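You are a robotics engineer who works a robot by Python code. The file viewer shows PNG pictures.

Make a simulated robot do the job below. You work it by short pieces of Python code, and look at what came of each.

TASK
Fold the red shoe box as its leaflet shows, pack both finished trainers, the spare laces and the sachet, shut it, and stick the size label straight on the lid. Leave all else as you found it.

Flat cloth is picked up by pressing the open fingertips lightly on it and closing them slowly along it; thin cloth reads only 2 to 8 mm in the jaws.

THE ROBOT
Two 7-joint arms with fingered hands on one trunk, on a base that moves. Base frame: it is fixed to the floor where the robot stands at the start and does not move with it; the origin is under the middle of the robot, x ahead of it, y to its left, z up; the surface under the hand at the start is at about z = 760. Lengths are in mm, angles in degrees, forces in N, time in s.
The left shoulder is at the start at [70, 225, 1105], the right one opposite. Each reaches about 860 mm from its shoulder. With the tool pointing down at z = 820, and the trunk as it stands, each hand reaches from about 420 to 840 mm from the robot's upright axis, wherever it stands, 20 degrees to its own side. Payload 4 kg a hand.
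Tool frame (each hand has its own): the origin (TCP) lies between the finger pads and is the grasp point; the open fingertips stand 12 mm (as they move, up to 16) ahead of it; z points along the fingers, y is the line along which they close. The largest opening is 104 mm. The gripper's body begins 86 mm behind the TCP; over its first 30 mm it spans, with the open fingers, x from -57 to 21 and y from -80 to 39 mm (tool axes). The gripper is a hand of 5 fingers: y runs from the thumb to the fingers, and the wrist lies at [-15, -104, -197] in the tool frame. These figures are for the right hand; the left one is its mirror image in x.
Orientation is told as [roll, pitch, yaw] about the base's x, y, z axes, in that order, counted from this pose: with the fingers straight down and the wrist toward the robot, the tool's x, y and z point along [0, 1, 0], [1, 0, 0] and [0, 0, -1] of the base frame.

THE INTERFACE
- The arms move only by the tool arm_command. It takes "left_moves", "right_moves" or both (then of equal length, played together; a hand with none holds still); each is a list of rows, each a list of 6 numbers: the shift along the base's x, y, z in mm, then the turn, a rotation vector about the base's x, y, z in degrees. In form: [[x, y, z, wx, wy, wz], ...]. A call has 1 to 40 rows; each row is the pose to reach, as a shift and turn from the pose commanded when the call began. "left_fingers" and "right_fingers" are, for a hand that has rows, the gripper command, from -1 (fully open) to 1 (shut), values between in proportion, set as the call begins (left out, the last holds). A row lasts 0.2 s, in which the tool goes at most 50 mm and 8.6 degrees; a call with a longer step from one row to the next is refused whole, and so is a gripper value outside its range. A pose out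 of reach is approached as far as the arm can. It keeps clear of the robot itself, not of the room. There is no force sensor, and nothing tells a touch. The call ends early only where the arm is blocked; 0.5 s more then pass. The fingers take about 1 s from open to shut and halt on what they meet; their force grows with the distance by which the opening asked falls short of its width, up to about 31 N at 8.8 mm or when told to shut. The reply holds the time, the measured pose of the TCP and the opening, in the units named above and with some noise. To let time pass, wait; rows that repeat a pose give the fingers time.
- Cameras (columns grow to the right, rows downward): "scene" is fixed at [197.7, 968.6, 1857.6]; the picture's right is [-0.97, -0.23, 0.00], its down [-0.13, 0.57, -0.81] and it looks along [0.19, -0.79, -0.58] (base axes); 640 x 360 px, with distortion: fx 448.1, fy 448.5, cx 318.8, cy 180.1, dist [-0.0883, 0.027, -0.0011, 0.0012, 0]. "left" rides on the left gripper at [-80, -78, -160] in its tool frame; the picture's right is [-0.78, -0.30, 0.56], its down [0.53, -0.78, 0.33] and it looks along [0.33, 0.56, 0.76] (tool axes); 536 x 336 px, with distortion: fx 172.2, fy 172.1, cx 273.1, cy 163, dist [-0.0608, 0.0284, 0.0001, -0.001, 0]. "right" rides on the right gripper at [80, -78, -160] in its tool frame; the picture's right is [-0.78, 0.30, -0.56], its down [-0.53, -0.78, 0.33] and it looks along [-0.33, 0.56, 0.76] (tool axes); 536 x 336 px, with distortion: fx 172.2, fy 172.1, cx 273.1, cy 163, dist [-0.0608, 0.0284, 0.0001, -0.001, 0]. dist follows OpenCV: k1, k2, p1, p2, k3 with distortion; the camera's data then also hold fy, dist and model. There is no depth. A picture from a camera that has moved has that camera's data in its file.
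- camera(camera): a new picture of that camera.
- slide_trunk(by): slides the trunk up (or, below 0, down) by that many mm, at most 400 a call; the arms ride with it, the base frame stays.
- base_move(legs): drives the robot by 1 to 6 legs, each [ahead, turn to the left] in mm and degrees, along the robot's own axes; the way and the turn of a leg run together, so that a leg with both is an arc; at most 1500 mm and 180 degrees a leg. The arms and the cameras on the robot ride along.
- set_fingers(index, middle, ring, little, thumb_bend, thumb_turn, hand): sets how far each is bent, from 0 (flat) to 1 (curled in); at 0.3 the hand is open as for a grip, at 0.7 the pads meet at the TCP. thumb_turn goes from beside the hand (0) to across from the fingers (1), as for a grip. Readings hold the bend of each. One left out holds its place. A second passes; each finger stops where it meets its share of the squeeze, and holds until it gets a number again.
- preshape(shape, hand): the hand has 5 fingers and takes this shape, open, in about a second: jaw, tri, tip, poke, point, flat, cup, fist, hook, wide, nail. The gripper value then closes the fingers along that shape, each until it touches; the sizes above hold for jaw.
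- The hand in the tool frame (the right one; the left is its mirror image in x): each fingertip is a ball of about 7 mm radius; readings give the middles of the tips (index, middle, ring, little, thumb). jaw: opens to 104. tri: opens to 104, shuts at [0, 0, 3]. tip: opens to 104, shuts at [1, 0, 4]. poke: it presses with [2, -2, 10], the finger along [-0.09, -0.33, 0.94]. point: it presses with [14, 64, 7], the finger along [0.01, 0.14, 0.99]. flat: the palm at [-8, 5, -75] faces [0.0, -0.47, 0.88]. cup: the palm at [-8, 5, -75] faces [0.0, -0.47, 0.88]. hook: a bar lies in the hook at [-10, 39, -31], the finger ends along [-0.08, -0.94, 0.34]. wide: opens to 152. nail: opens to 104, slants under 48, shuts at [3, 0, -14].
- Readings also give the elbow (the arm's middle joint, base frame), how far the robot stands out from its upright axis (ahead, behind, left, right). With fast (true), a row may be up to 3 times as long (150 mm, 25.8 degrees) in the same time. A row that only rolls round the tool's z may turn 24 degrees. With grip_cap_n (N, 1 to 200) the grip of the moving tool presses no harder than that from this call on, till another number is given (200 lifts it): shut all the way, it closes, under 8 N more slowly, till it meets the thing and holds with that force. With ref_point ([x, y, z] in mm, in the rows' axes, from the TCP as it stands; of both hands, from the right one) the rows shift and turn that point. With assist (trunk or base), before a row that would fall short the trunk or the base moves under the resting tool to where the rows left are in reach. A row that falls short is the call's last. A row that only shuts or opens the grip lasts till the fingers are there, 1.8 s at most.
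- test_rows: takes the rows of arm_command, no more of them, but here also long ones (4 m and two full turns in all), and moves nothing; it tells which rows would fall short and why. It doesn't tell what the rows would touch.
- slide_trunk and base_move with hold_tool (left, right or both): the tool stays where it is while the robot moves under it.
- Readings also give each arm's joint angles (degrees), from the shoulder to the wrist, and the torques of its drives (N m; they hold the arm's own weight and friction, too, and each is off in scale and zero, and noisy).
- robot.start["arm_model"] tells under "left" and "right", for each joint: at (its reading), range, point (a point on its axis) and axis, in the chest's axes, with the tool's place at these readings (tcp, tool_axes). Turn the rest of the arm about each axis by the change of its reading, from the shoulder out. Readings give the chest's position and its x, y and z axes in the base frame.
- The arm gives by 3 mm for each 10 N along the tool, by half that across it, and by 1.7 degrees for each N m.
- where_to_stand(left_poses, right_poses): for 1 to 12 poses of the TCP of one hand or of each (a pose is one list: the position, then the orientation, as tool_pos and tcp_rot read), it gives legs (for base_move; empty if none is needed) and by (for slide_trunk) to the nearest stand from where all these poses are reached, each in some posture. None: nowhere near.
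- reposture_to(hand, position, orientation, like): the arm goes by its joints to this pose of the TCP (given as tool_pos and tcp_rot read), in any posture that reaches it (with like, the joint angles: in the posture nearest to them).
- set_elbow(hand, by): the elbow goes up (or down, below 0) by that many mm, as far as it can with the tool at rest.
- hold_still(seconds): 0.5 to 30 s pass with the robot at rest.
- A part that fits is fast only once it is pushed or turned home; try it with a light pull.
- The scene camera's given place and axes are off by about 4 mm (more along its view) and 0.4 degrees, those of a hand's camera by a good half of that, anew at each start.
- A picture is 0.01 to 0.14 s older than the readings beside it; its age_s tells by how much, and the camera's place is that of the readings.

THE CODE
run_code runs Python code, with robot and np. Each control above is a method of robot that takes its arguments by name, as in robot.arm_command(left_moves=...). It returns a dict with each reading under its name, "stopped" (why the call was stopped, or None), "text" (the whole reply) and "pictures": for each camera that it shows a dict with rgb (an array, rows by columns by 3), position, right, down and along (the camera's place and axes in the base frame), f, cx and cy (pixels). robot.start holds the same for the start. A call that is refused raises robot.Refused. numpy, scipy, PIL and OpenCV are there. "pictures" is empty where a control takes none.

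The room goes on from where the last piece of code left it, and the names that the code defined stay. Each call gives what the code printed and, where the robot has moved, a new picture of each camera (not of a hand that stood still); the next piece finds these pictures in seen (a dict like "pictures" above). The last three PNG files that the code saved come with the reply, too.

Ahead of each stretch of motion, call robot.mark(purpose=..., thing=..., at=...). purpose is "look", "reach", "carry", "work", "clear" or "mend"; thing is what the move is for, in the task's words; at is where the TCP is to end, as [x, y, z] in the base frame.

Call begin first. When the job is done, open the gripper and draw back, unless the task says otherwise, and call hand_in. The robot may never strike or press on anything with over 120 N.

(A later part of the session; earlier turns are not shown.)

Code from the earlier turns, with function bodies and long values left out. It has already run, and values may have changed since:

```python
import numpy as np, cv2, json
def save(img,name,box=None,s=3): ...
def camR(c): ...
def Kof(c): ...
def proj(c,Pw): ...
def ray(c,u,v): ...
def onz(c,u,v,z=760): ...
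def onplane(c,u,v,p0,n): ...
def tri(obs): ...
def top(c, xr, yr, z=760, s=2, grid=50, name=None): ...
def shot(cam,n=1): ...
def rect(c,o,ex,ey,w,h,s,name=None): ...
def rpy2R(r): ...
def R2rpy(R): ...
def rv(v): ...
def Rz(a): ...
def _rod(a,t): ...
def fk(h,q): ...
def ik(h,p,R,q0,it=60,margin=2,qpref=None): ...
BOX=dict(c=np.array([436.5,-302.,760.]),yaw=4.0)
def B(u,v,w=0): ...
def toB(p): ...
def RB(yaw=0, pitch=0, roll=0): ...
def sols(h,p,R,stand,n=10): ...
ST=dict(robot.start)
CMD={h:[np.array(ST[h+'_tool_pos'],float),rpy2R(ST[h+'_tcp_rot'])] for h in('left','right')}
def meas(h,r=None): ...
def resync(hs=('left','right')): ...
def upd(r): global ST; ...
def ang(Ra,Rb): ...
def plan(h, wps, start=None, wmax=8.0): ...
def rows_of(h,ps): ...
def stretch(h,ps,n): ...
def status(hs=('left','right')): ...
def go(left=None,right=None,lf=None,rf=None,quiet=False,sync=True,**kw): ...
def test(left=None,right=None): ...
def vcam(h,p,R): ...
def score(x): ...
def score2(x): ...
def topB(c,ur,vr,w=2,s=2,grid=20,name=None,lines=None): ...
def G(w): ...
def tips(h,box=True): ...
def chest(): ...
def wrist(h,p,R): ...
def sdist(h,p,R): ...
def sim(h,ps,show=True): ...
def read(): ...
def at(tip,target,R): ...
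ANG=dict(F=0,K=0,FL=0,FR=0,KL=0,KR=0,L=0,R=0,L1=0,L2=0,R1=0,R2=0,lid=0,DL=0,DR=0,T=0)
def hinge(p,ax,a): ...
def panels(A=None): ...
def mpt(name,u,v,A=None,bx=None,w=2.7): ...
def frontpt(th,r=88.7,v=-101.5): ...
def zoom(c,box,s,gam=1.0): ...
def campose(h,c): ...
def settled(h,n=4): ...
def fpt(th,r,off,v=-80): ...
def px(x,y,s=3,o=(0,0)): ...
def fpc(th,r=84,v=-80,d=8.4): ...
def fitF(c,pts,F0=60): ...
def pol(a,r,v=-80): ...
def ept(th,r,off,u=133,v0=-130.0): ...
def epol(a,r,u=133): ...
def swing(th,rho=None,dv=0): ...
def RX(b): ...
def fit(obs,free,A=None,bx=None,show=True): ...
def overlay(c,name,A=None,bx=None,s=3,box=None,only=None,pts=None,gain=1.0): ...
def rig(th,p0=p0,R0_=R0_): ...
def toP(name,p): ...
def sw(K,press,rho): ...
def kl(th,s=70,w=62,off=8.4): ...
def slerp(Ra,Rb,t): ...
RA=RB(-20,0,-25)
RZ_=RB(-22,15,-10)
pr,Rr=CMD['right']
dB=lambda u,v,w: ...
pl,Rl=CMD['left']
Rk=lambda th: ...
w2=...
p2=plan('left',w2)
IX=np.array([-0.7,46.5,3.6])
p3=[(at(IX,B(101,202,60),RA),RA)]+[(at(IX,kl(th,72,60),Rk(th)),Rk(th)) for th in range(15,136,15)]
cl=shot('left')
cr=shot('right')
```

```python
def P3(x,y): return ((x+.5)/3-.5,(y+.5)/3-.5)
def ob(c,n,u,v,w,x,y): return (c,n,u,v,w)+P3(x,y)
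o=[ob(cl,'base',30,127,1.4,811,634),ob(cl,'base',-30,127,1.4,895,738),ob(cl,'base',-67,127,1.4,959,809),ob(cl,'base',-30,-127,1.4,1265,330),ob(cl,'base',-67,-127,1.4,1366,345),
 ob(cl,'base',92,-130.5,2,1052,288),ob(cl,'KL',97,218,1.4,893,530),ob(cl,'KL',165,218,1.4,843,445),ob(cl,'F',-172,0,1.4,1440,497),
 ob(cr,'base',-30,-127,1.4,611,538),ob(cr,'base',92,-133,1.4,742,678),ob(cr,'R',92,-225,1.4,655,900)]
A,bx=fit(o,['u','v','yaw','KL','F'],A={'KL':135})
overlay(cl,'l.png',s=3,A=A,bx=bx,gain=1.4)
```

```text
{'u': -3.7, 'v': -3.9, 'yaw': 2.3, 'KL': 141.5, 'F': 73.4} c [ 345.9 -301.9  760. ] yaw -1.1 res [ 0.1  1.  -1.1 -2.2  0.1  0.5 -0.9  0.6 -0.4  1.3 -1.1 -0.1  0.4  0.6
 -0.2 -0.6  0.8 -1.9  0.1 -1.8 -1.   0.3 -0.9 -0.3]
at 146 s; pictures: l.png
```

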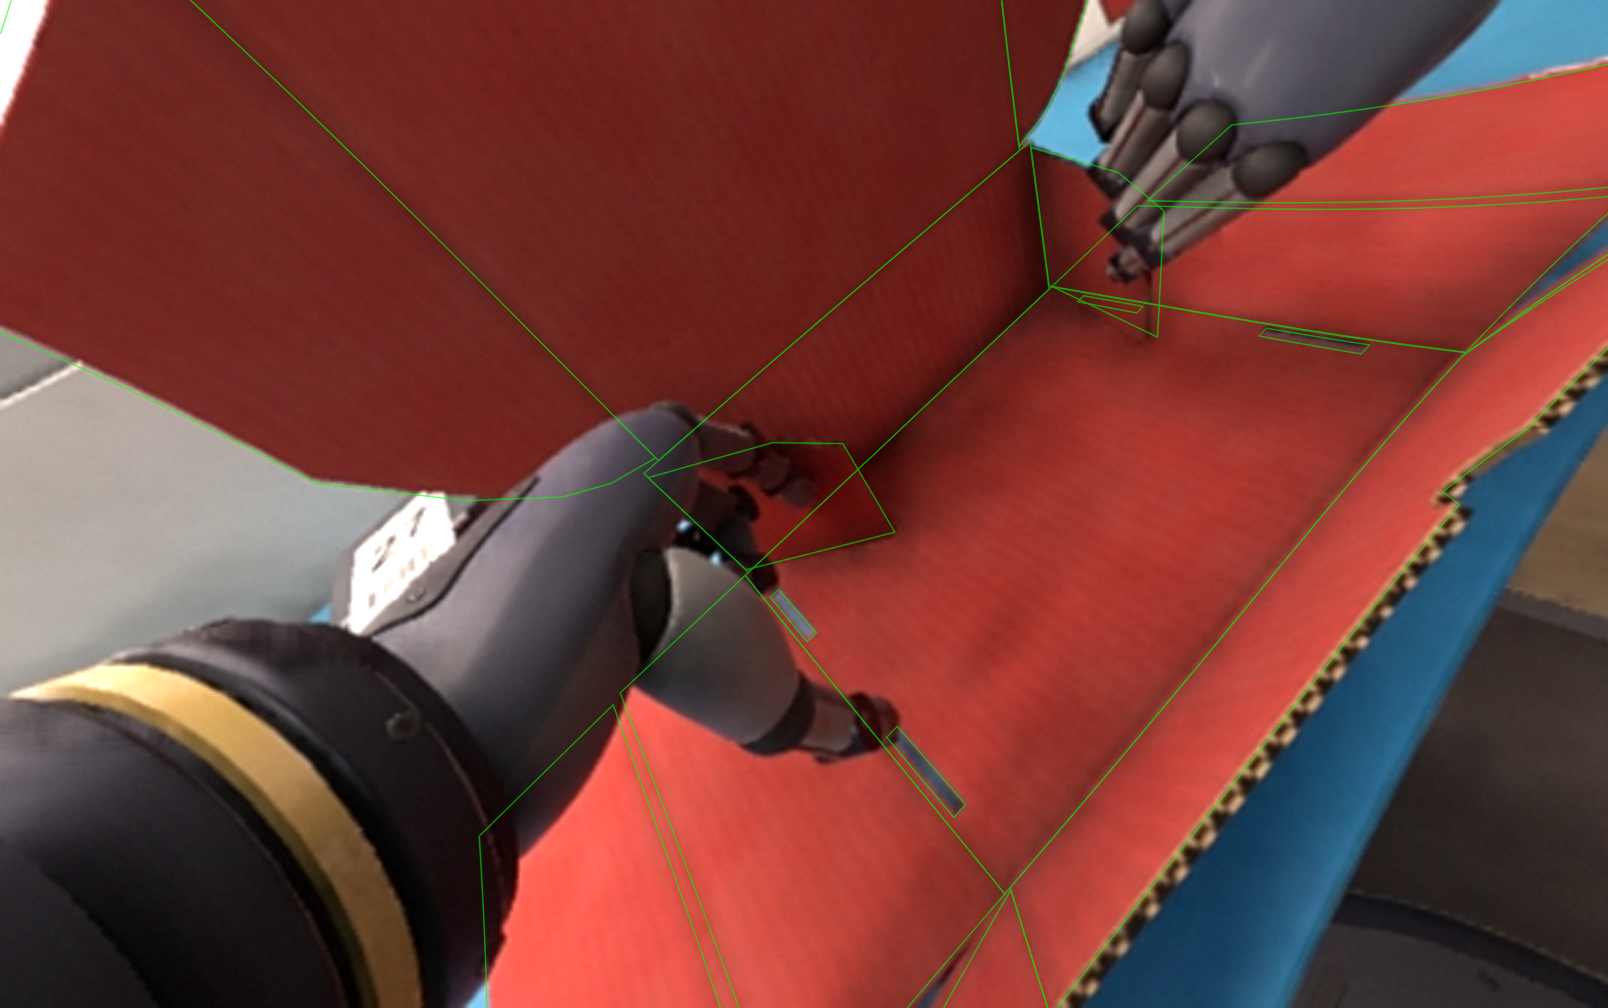

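```python
BOX.update(bx);ANG.update(F=74.5)
p4=[(at(IX,kl(th,73,60),Rk(th)),Rk(th)) for th in (150,158,164)]
go(left=p4);status(('right',));print(tips('left'))
cl=shot('left');cr=shot('right');overlay(cl,'l.png',s=3,A={'KL':164},gain=1.4);overlay(cr,'r.png',s=3,A={'KL':164},gain=1.3)
```

```text
left box [22.3 80.8 53.1] pos [ 369.7 -221.5  813.1] rpy [-10.1, -15.1, -25.3] err [-0.3 -1.9  1.8] 0.2 w 79.5 q [38, 24, -79, 117, 3, -62, 64] elb [189, 189, 938]
right box [  17.2 -110.7   52.7] pos [ 361.  -412.9  812.7] rpy [-40.4, 0.4, 88.2] err [0.3 4.5 6.5] 0.8 w 1.6 q [-13, 84, -31, 128, 35, -10, -32] elb [63, -716, 1129]
[[ 64.2  61.5  61.1]
 [ 15.1 102.5  95.4]
 [ 18.9 119.4  99.5]
 [ 20.9 131.8 104.2]
 [-20.1  99.   37.6]]
at 147 s; pictures: scene, left, l.png, r.png
```

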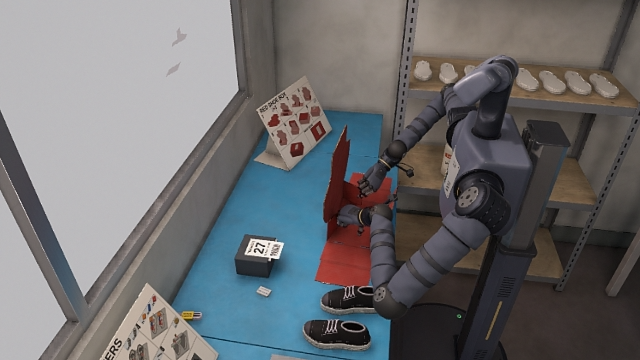

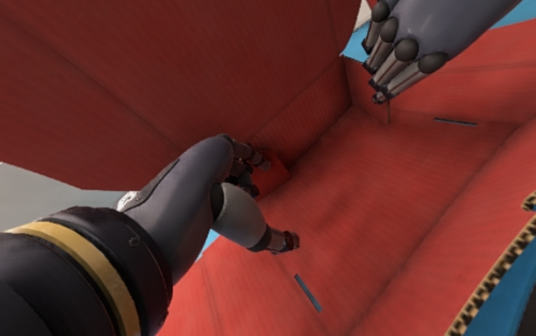

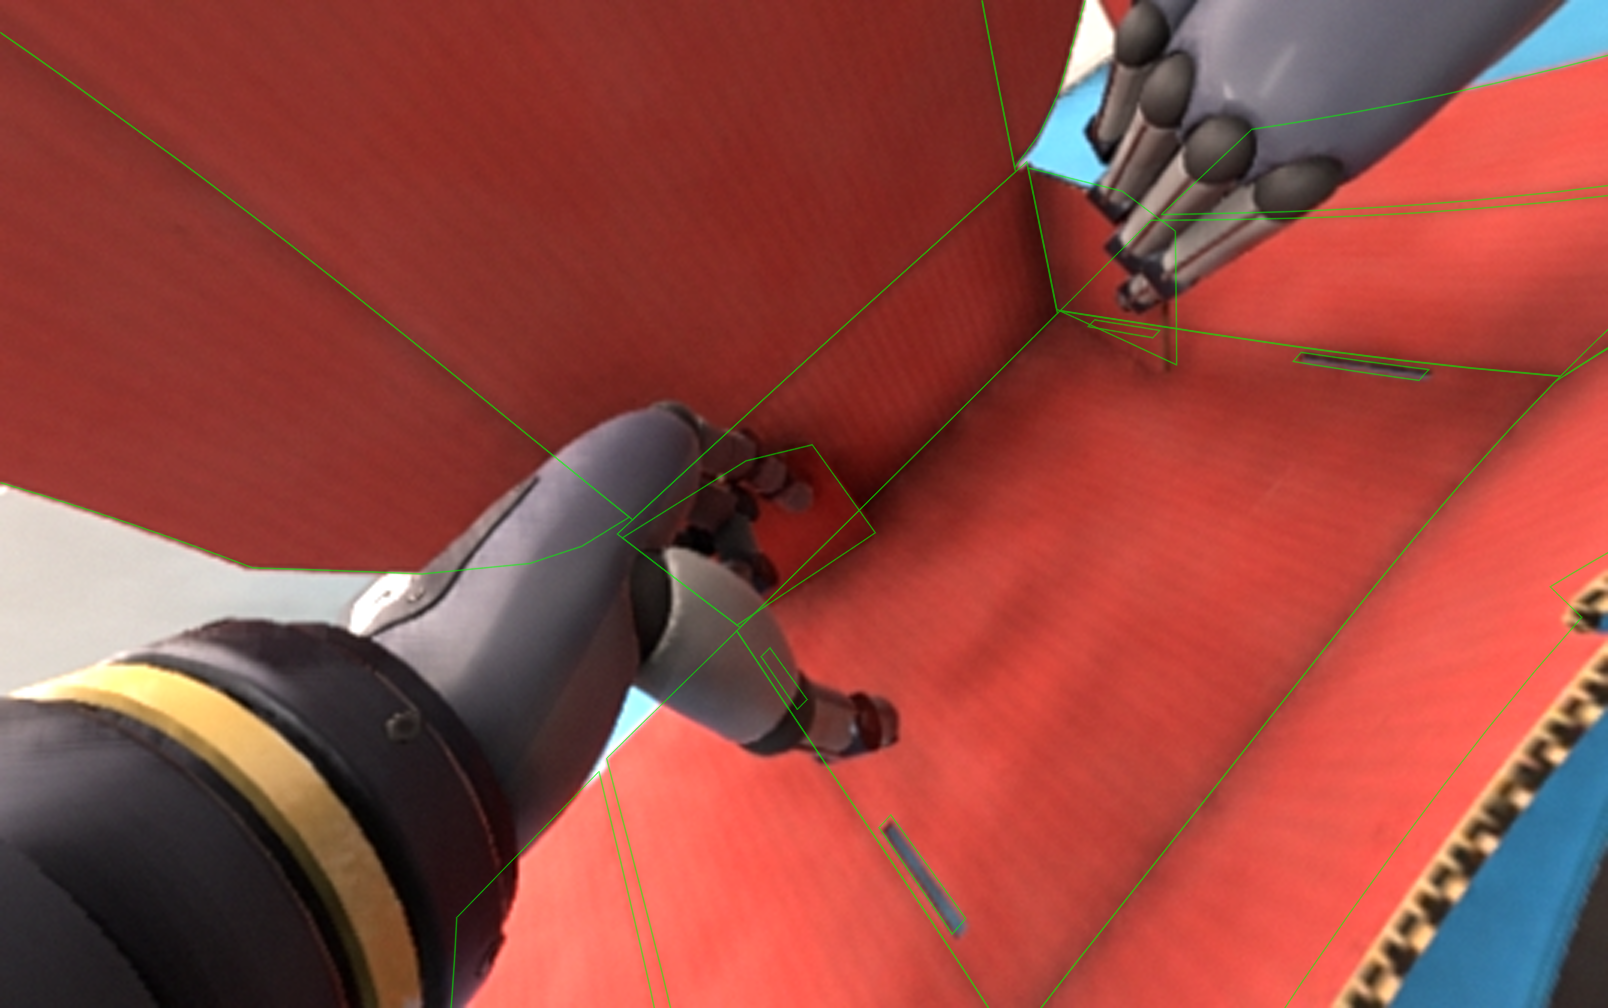

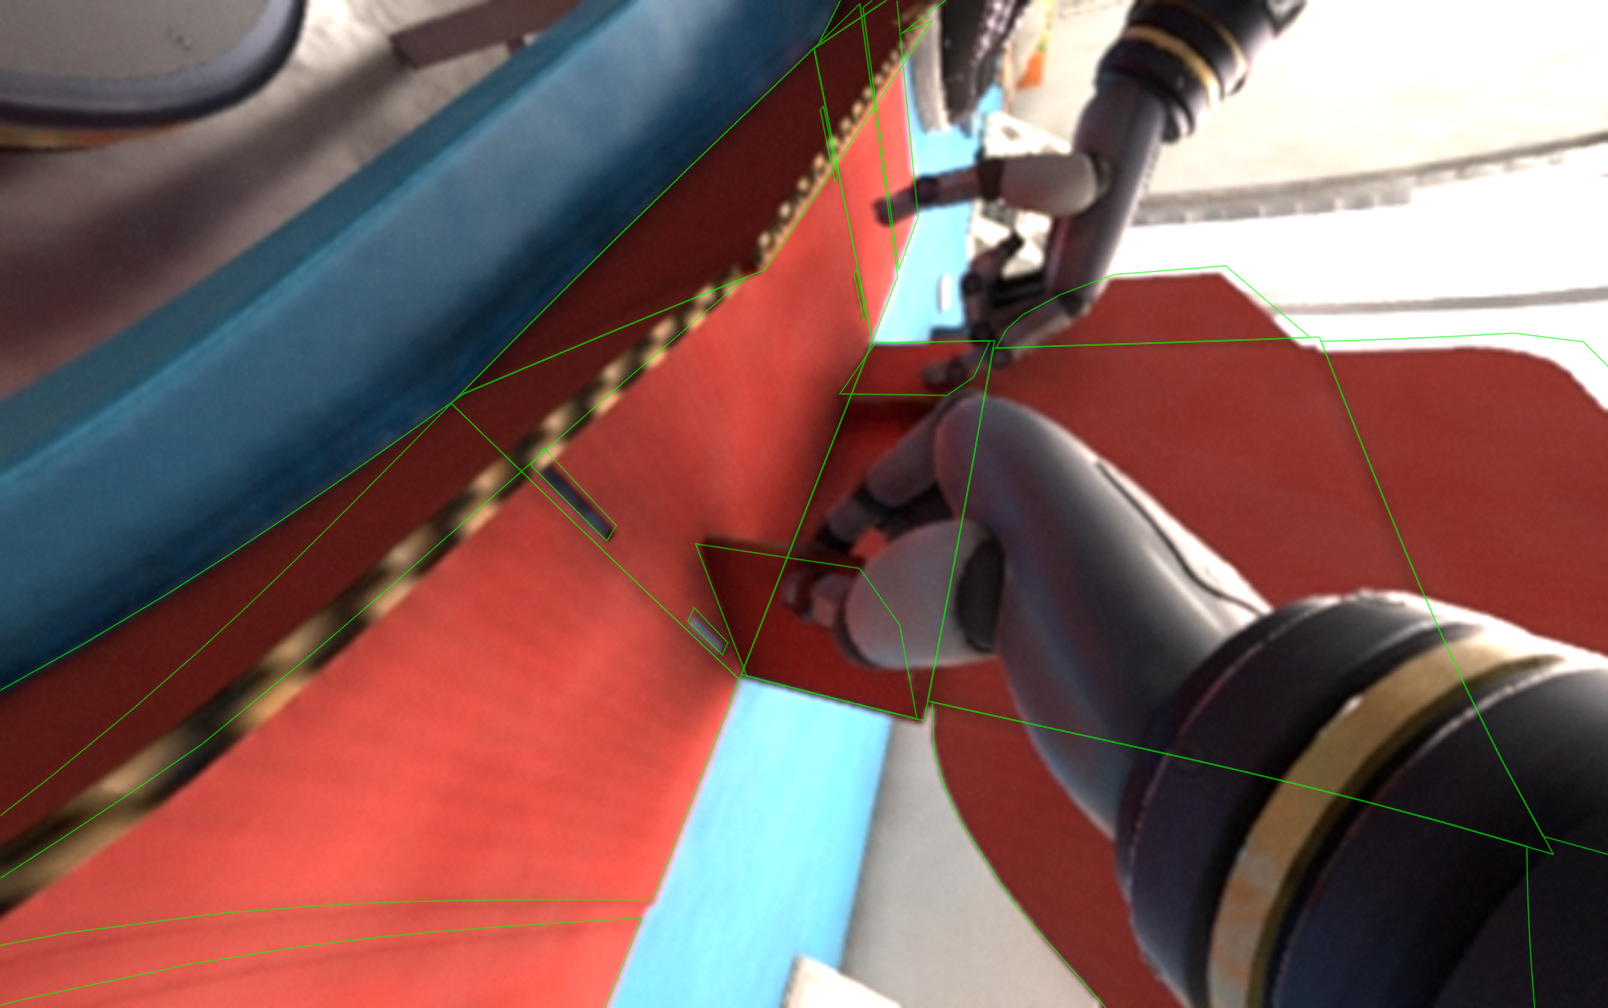

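```python
def fl(th,s=68,r=56,off=8.4,F=None,sg=1):
    F=np.radians(F or ANG['F']);a=np.array([-np.cos(F),0,np.sin(F)]);m=np.array([np.sin(F),0,np.cos(F)]);t=np.radians(th);e=np.array([0,sg,0.])
    q=np.array([-92,130.5*sg,1.4])+r*a+s*(np.cos(t)*e+np.sin(t)*m)+off*(-np.cos(t)*m+np.sin(t)*e)
    return B(*q)
RF0=RB(-95,10,10)
back=[(at(IX,kl(th,73,w),R),R) for th,w,R in [(145,60,RB(-24,14,-10)),(120,60,RB(-28,12,-9)),(95,62,RB(-35,10,-8)),(75,70,RB(-42,8,-6))]]
w=[(at(IX,B(-15,180,100),RB(-62,4,0)),RB(-62,4,0),45),(at(IX,B(-95,200,112),RB(-86,5,6)),RB(-86,5,6),45),(at(IX,B(-138,203,100),RF0),RF0,40),(at(IX,B(-141,200,70),RF0),RF0,35),(at(IX,fl(-9,68,56,16),RF0),RF0,25)]
p5=back+plan('left',w,back[-1])
def Rf(th):
    k=np.clip((th+9)/134,0,1);return RB(-95+75*k,10-10*k,10-10*k)
p6=[(at(IX,fl(th),Rf(th)),Rf(th)) for th in (-4,10,25,40,55,70,85,99,112,125)]
print(len(p5),[toB(fl(t)).round() for t in (-9,45,90,125,156)])
_=sim('left',p5+p6);test(left=p5+p6)
```

```text
15 [array([-125.,  196.,   50.]), array([-66., 185.,  67.]), array([-41., 139.,  74.]), array([-49.,  98.,  72.]), array([-73.,  72.,  65.])]
(353, 0, [37, 26, -79, 120, 2, -64, 65], [177, 203, 938])
(325, 0, [51, 46, -84, 126, 31, -48, 44], [175, 298, 1027])
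(304, 0, [65, 53, -91, 131, 53, -45, 18], [179, 325, 1089])
(277, 0, [70, 60, -97, 136, 66, -39, -8], [152, 349, 1114])
(259, 0, [68, 67, -104, 140, 75, -29, -37], [111, 368, 1120])
(296, 0, [62, 62, -105, 132, 67, -25, -33], [127, 355, 1095])
(270, 0, [49, 58, -88, 137, 34, -42, 15], [126, 341, 1054])
(267, 0, [41, 38, -81, 138, 18, -74, 45], [168, 264, 978])
(294, 0, [35, 17, -82, 133, 5, -101, 64], [181, 155, 919])
(294, 0, [35, 17, -82, 133, 5, -101, 64], [181, 155, 919])
every row is in reach
left fingertips at the last pose, as now bent (base frame): [[300.0, -202.0, 832.0], [255.0, -175.0, 883.0], [258.0, -159.0, 891.0], [261.0, -149.0, 898.0], [211.0, -168.0, 833.0]]
at 147 s; pictures: scene
```

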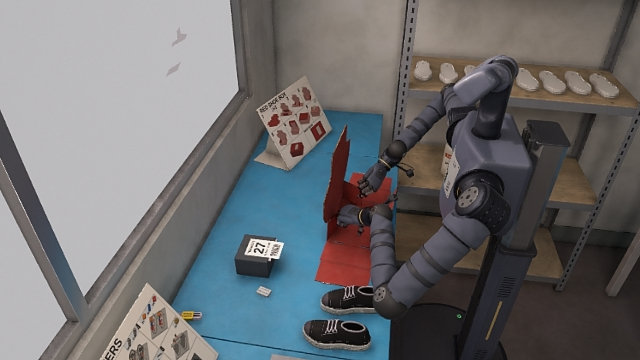

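```python
robot.mark(purpose='reach',thing='red shoe box: front left ear',at=p5[-1][0].round().tolist())
go(left=p5);status(('right',));print(tips('left'))
cl=shot('left');cr=shot('right');cs=shot('scene');overlay(cl,'l.png',s=3,A={'KL':90},gain=1.3);overlay(cr,'r.png',s=3,A={'KL':90},gain=1.2)
overlay(cs,'s.png',s=6,box=(290,150,440,320),A={'KL':90})
```

```text
left box [-129.1  241.1   43.4] pos [221.3 -58.4 803.4] rpy [10.0, -10.2, -95.9] err [-0.7 -0.3 -0.4] 0.3 w 79.1 q [61, 62, -106, 132, 68, -24, -37] elb [130, 356, 1096]
right box [  17.2 -110.8   52.7] pos [ 361.  -413.   812.7] rpy [-40.4, 0.4, 88.2] err [0.3 4.4 6.5] 0.8 w 1.6 q [-12, 83, -31, 127, 35, -10, -33] elb [63, -716, 1129]
[[-132.   194.6   47.5]
 [-127.7  253.4   89.8]
 [-113.2  256.3   99.7]
 [-103.3  259.   108.4]
 [-124.9  288.3   31.8]]
at 151 s; pictures: scene, left, l.png, r.png, s.png
```

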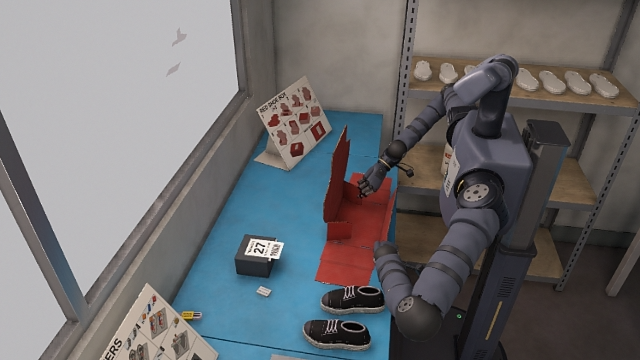

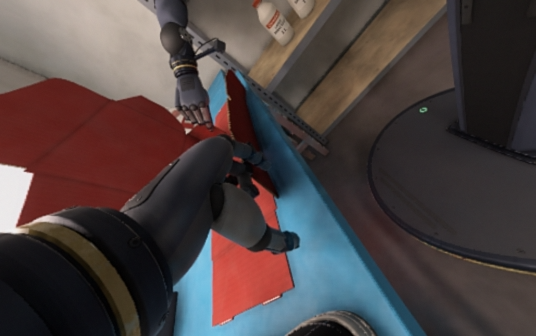

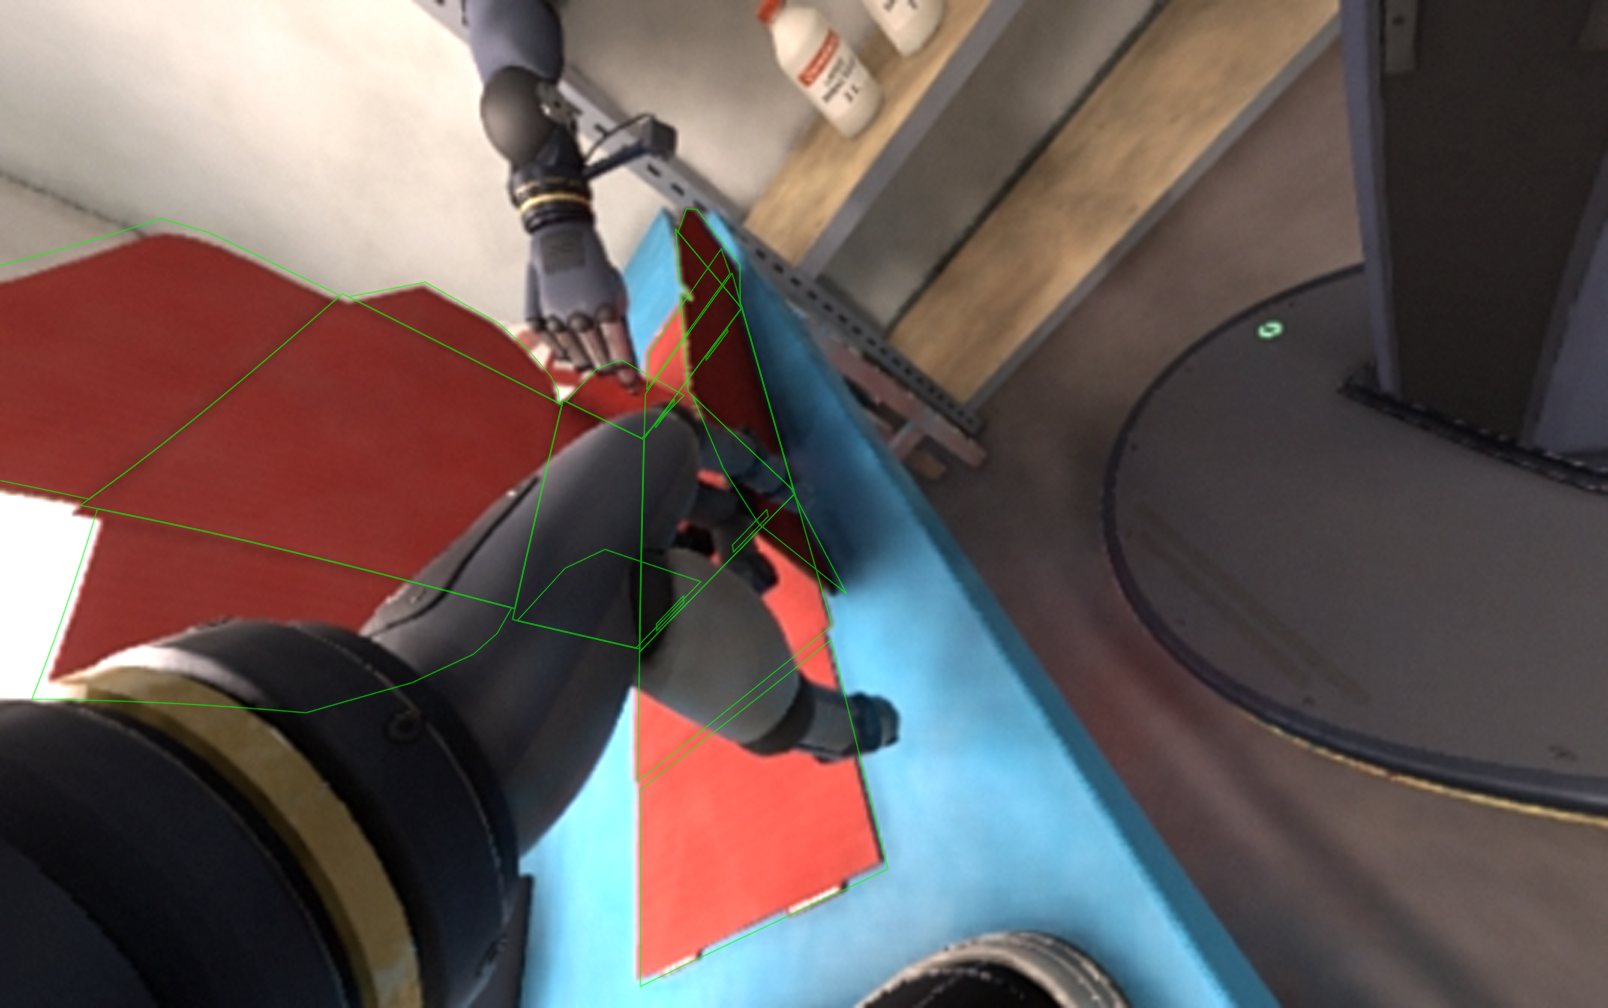

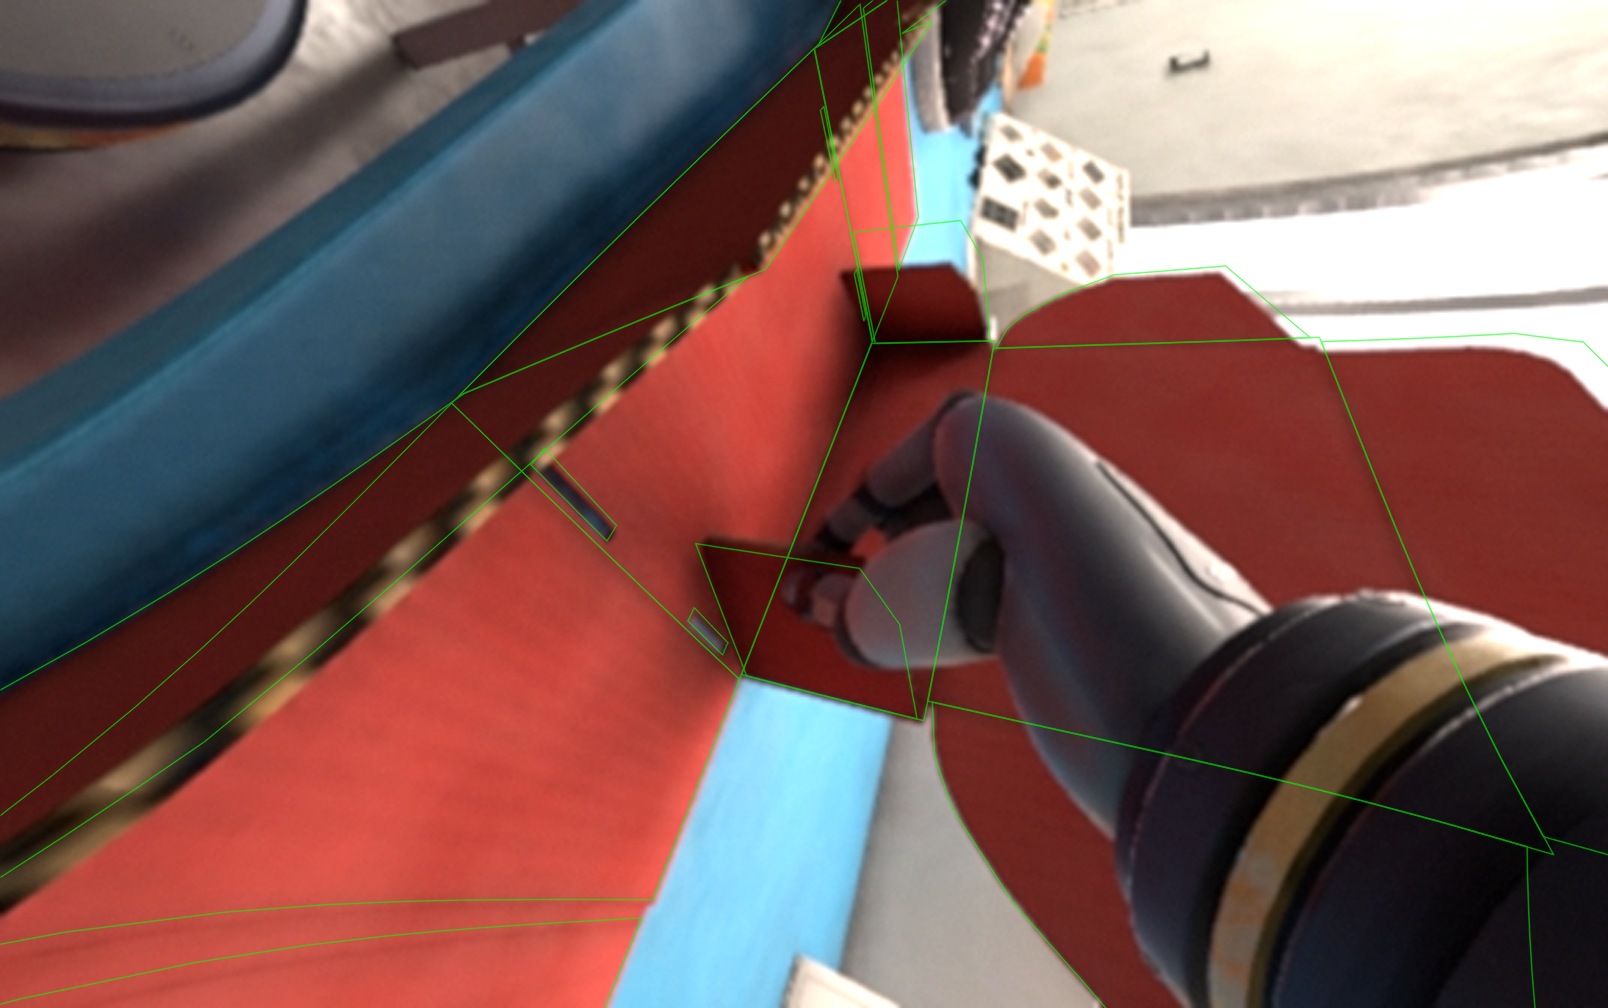

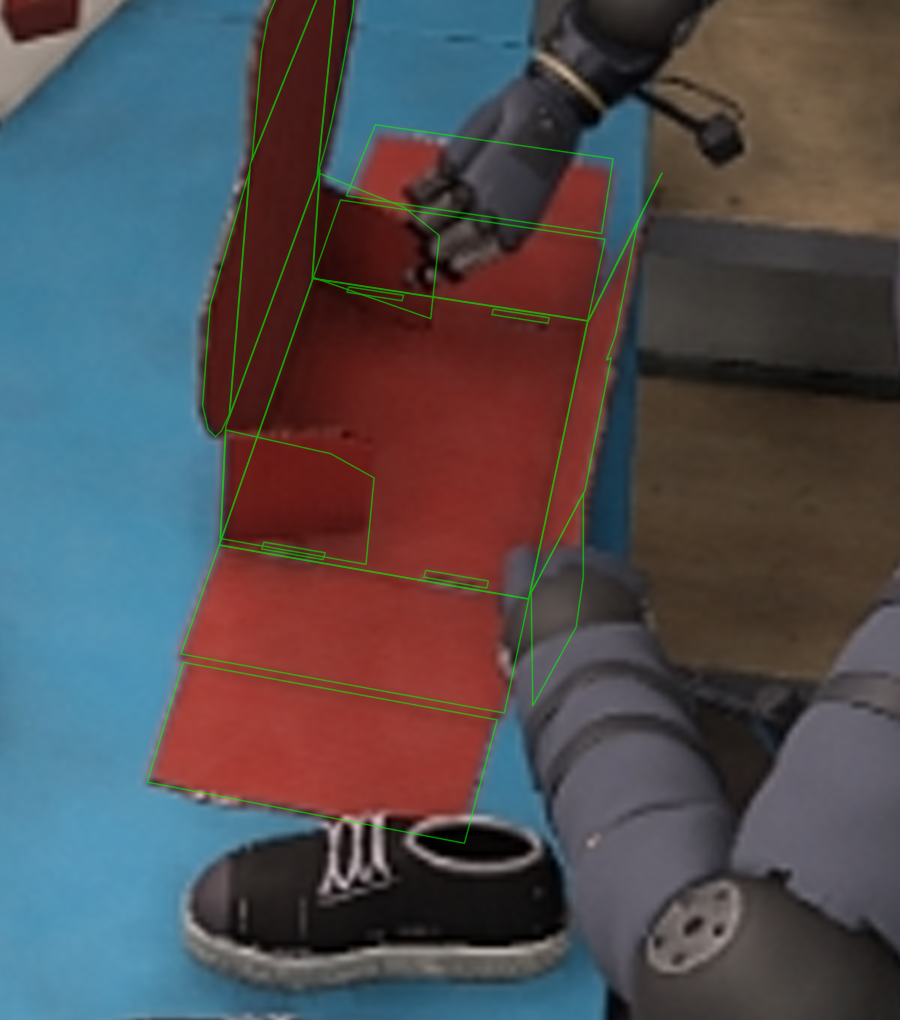

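```python
A,_=fit([ob(cr,'KL',97,218,1.4,840,271),ob(cr,'KL',165,218,1.4,948,264)],['KL'],A={'KL':100});ANG['KL']=A['KL']
def Rf(th):
    k=np.clip((th+9)/134,0,1);return RB(-95+62*k,10-8*k,10-8*k)
p6=[(at(IX,fl(th,69,54),Rf(th)),Rf(th)) for th in (-4,10,25,40,55,70,85,99,112,125)]
robot.mark(purpose='work',thing='red shoe box: front left ear in',at=p6[-1][0].round().tolist())
go(left=p6);status(('right',));print(tips('left'))
cl=shot('left');cr=shot('right');cs=shot('scene');overlay(cl,'l.png',s=3,A={'FL':125},gain=1.3);overlay(cr,'r.png',s=3,A={'FL':125},gain=1.2)
overlay(cs,'s.png',s=6,box=(290,150,440,320),A={'FL':125})
```

```text
{'KL': 114.0} c [ 345.9 -301.9  760. ] yaw -1.1 res [ 0.2  0.4  1.4 -0.2]
left box [-86.9 123.2  72.5] pos [ 261.3 -177.1  832.5] rpy [2.1, -2.2, -33.9] err [-0.8 -0.5  0.7] 0.3 w 79.9 q [37, 23, -82, 134, 9, -90, 54] elb [185, 188, 932]
right box [  17.2 -110.7   52.5] pos [ 361.  -412.9  812.5] rpy [-40.4, 0.4, 88.2] err [0.3 4.5 6.3] 0.8 w 1.8 q [-13, 84, -31, 128, 35, -10, -32] elb [63, -716, 1129]
[[ -47.4   98.3   70. ]
 [ -87.9  132.2  119.7]
 [ -81.7  146.6  128. ]
 [ -77.7  156.8  135.7]
 [-127.7  149.3   67.6]]
at 155 s; pictures: scene, left, l.png, r.png, s.png
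```

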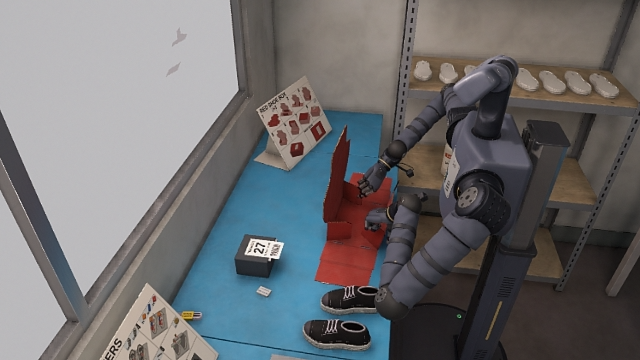

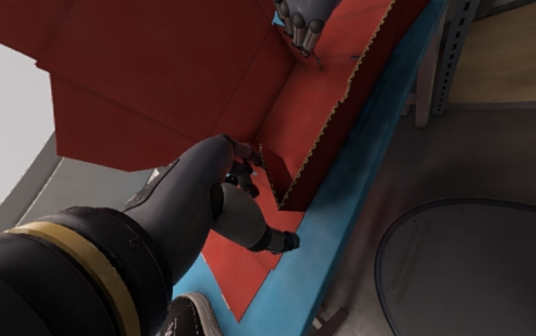

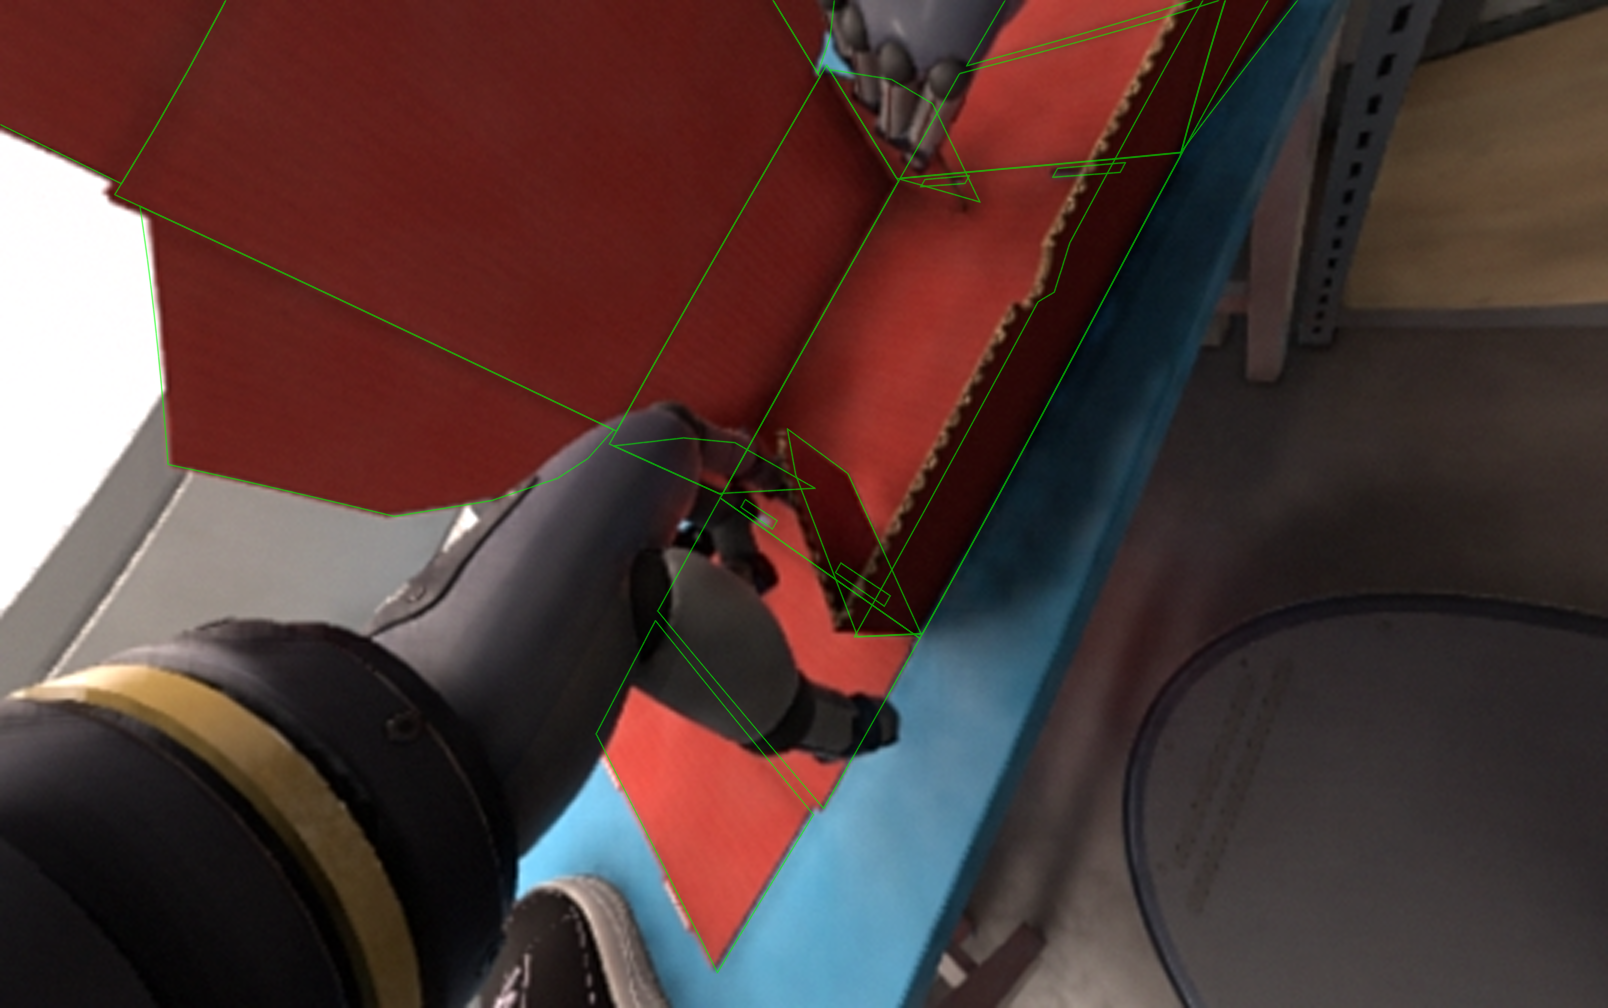

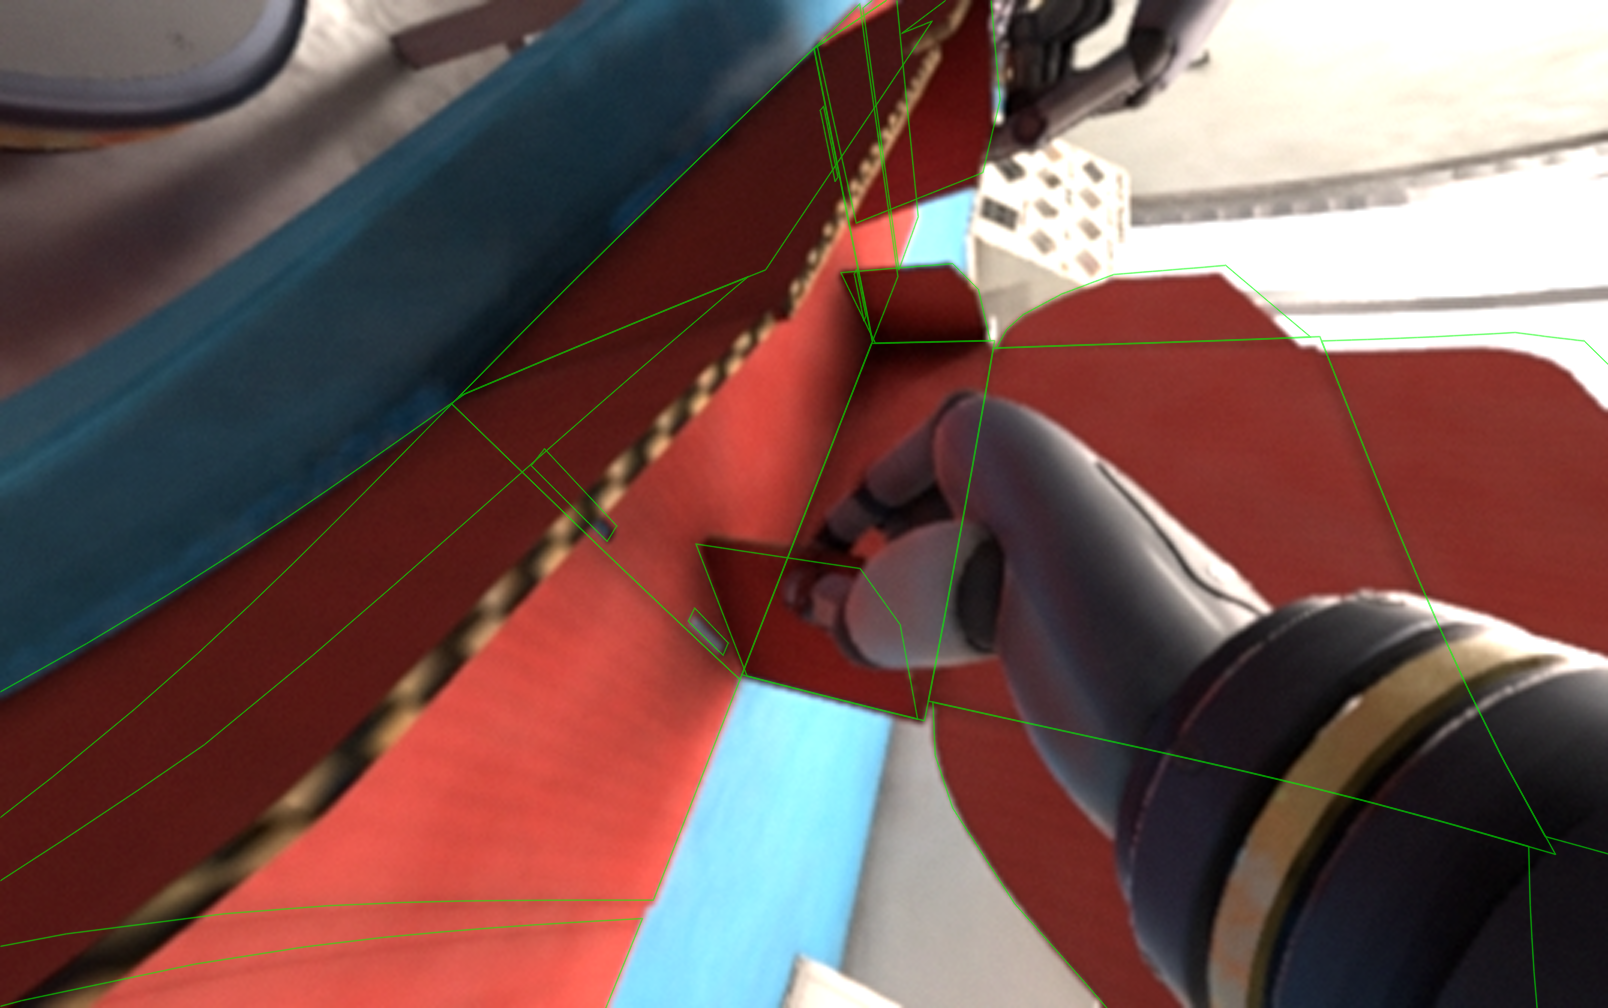

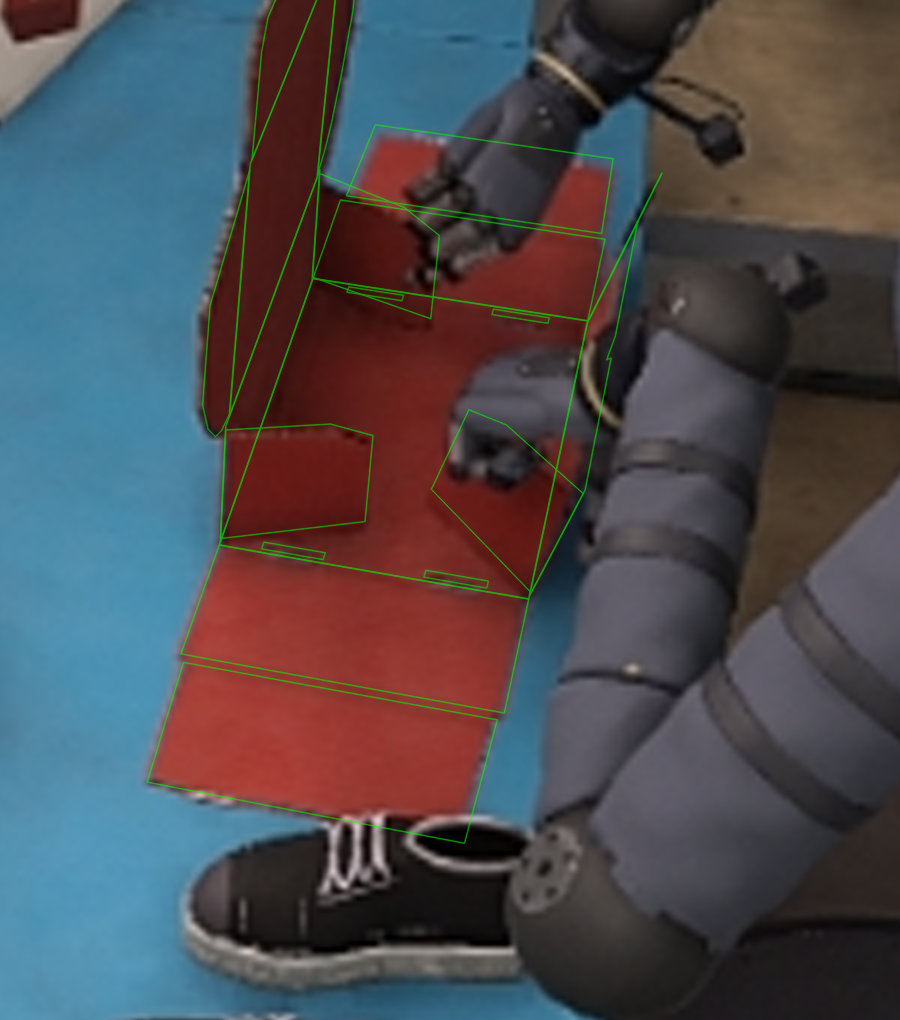

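```python
A,_=fit([ob(cl,'F',-183,130.5,1.4,838,630),ob(cl,'F',-172,0,1.4,1040,285),ob(cl,'FL',-165,218,1.4,781,432)],['F','FL'],A={'FL':125})
R1=RB(-33,2,2);IX2=np.array([-1,25.5,-15.])
pa=[(at(IX,fl(133,70,56,F=78),R1),R1),(at(IX,fl(141,70,58,F=78),R1),R1)]
pf=at(IX2,fl(157,66,65,F=78),R1)
print(toB(pa[-1][0]).round(1),toB(pf).round(1),toB(pf+R1@np.array([0,-25.5,-15])).round(1))
go(left=pa,quiet=True)
go(left=plan('left',[(pf,R1,9)]),lf=G(37));status(('right',));print(tips('left'),np.round(ST['left_fingertips'],1))
cl=shot('left');cr=shot('right');overlay(cl,'l.png',s=3,A={'FL':157,'F':78},gain=1.4);overlay(cr,'r.png',s=3,A={'FL':157,'F':78},gain=1.2)
```

```text
{'F': 78.0, 'FL': 123.6} c [ 345.9 -301.9  760. ] yaw -1.1 res [ 0.6 -1.1 -0.1  1.1 -0.2 -0.4]
[-93.4 107.2  70.6] [-92.8  87.9  56.1] [-114.9  101.6   70.2]
left box [-92.3  88.6  56. ] pos [ 255.2 -211.6  816. ] rpy [2.3, -2.1, -33.9] err [ 0.5  0.7 -0.1] 0.4 w 32.3 q [36, 17, -85, 129, 5, -91, 55] elb [184, 149, 922]
right box [  17.2 -110.8   52.5] pos [ 361.  -413.   812.5] rpy [-40.3, 0.4, 88.2] err [0.3 4.4 6.3] 0.7 w 1.8 q [-12, 83, -31, 127, 35, -10, -32] elb [65, -711, 1130]
[[ -85.    79.6   69.3]
 [ -92.7   96.6  106.5]
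 [ -87.5  112.3  115.4]
 [ -83.6  121.7  122.4]
 [-105.6   91.6   64.1]] [[ -3.1  11.5 -13. ]
 [  8.5  -2.8 -50.3]
 [ 24.9  -6.6 -58.7]
 [ 35.2  -8.1 -65.4]
 [ -4.3 -12.5  -8.7]]
at 157 s; pictures: scene, left, l.png, r.png
```

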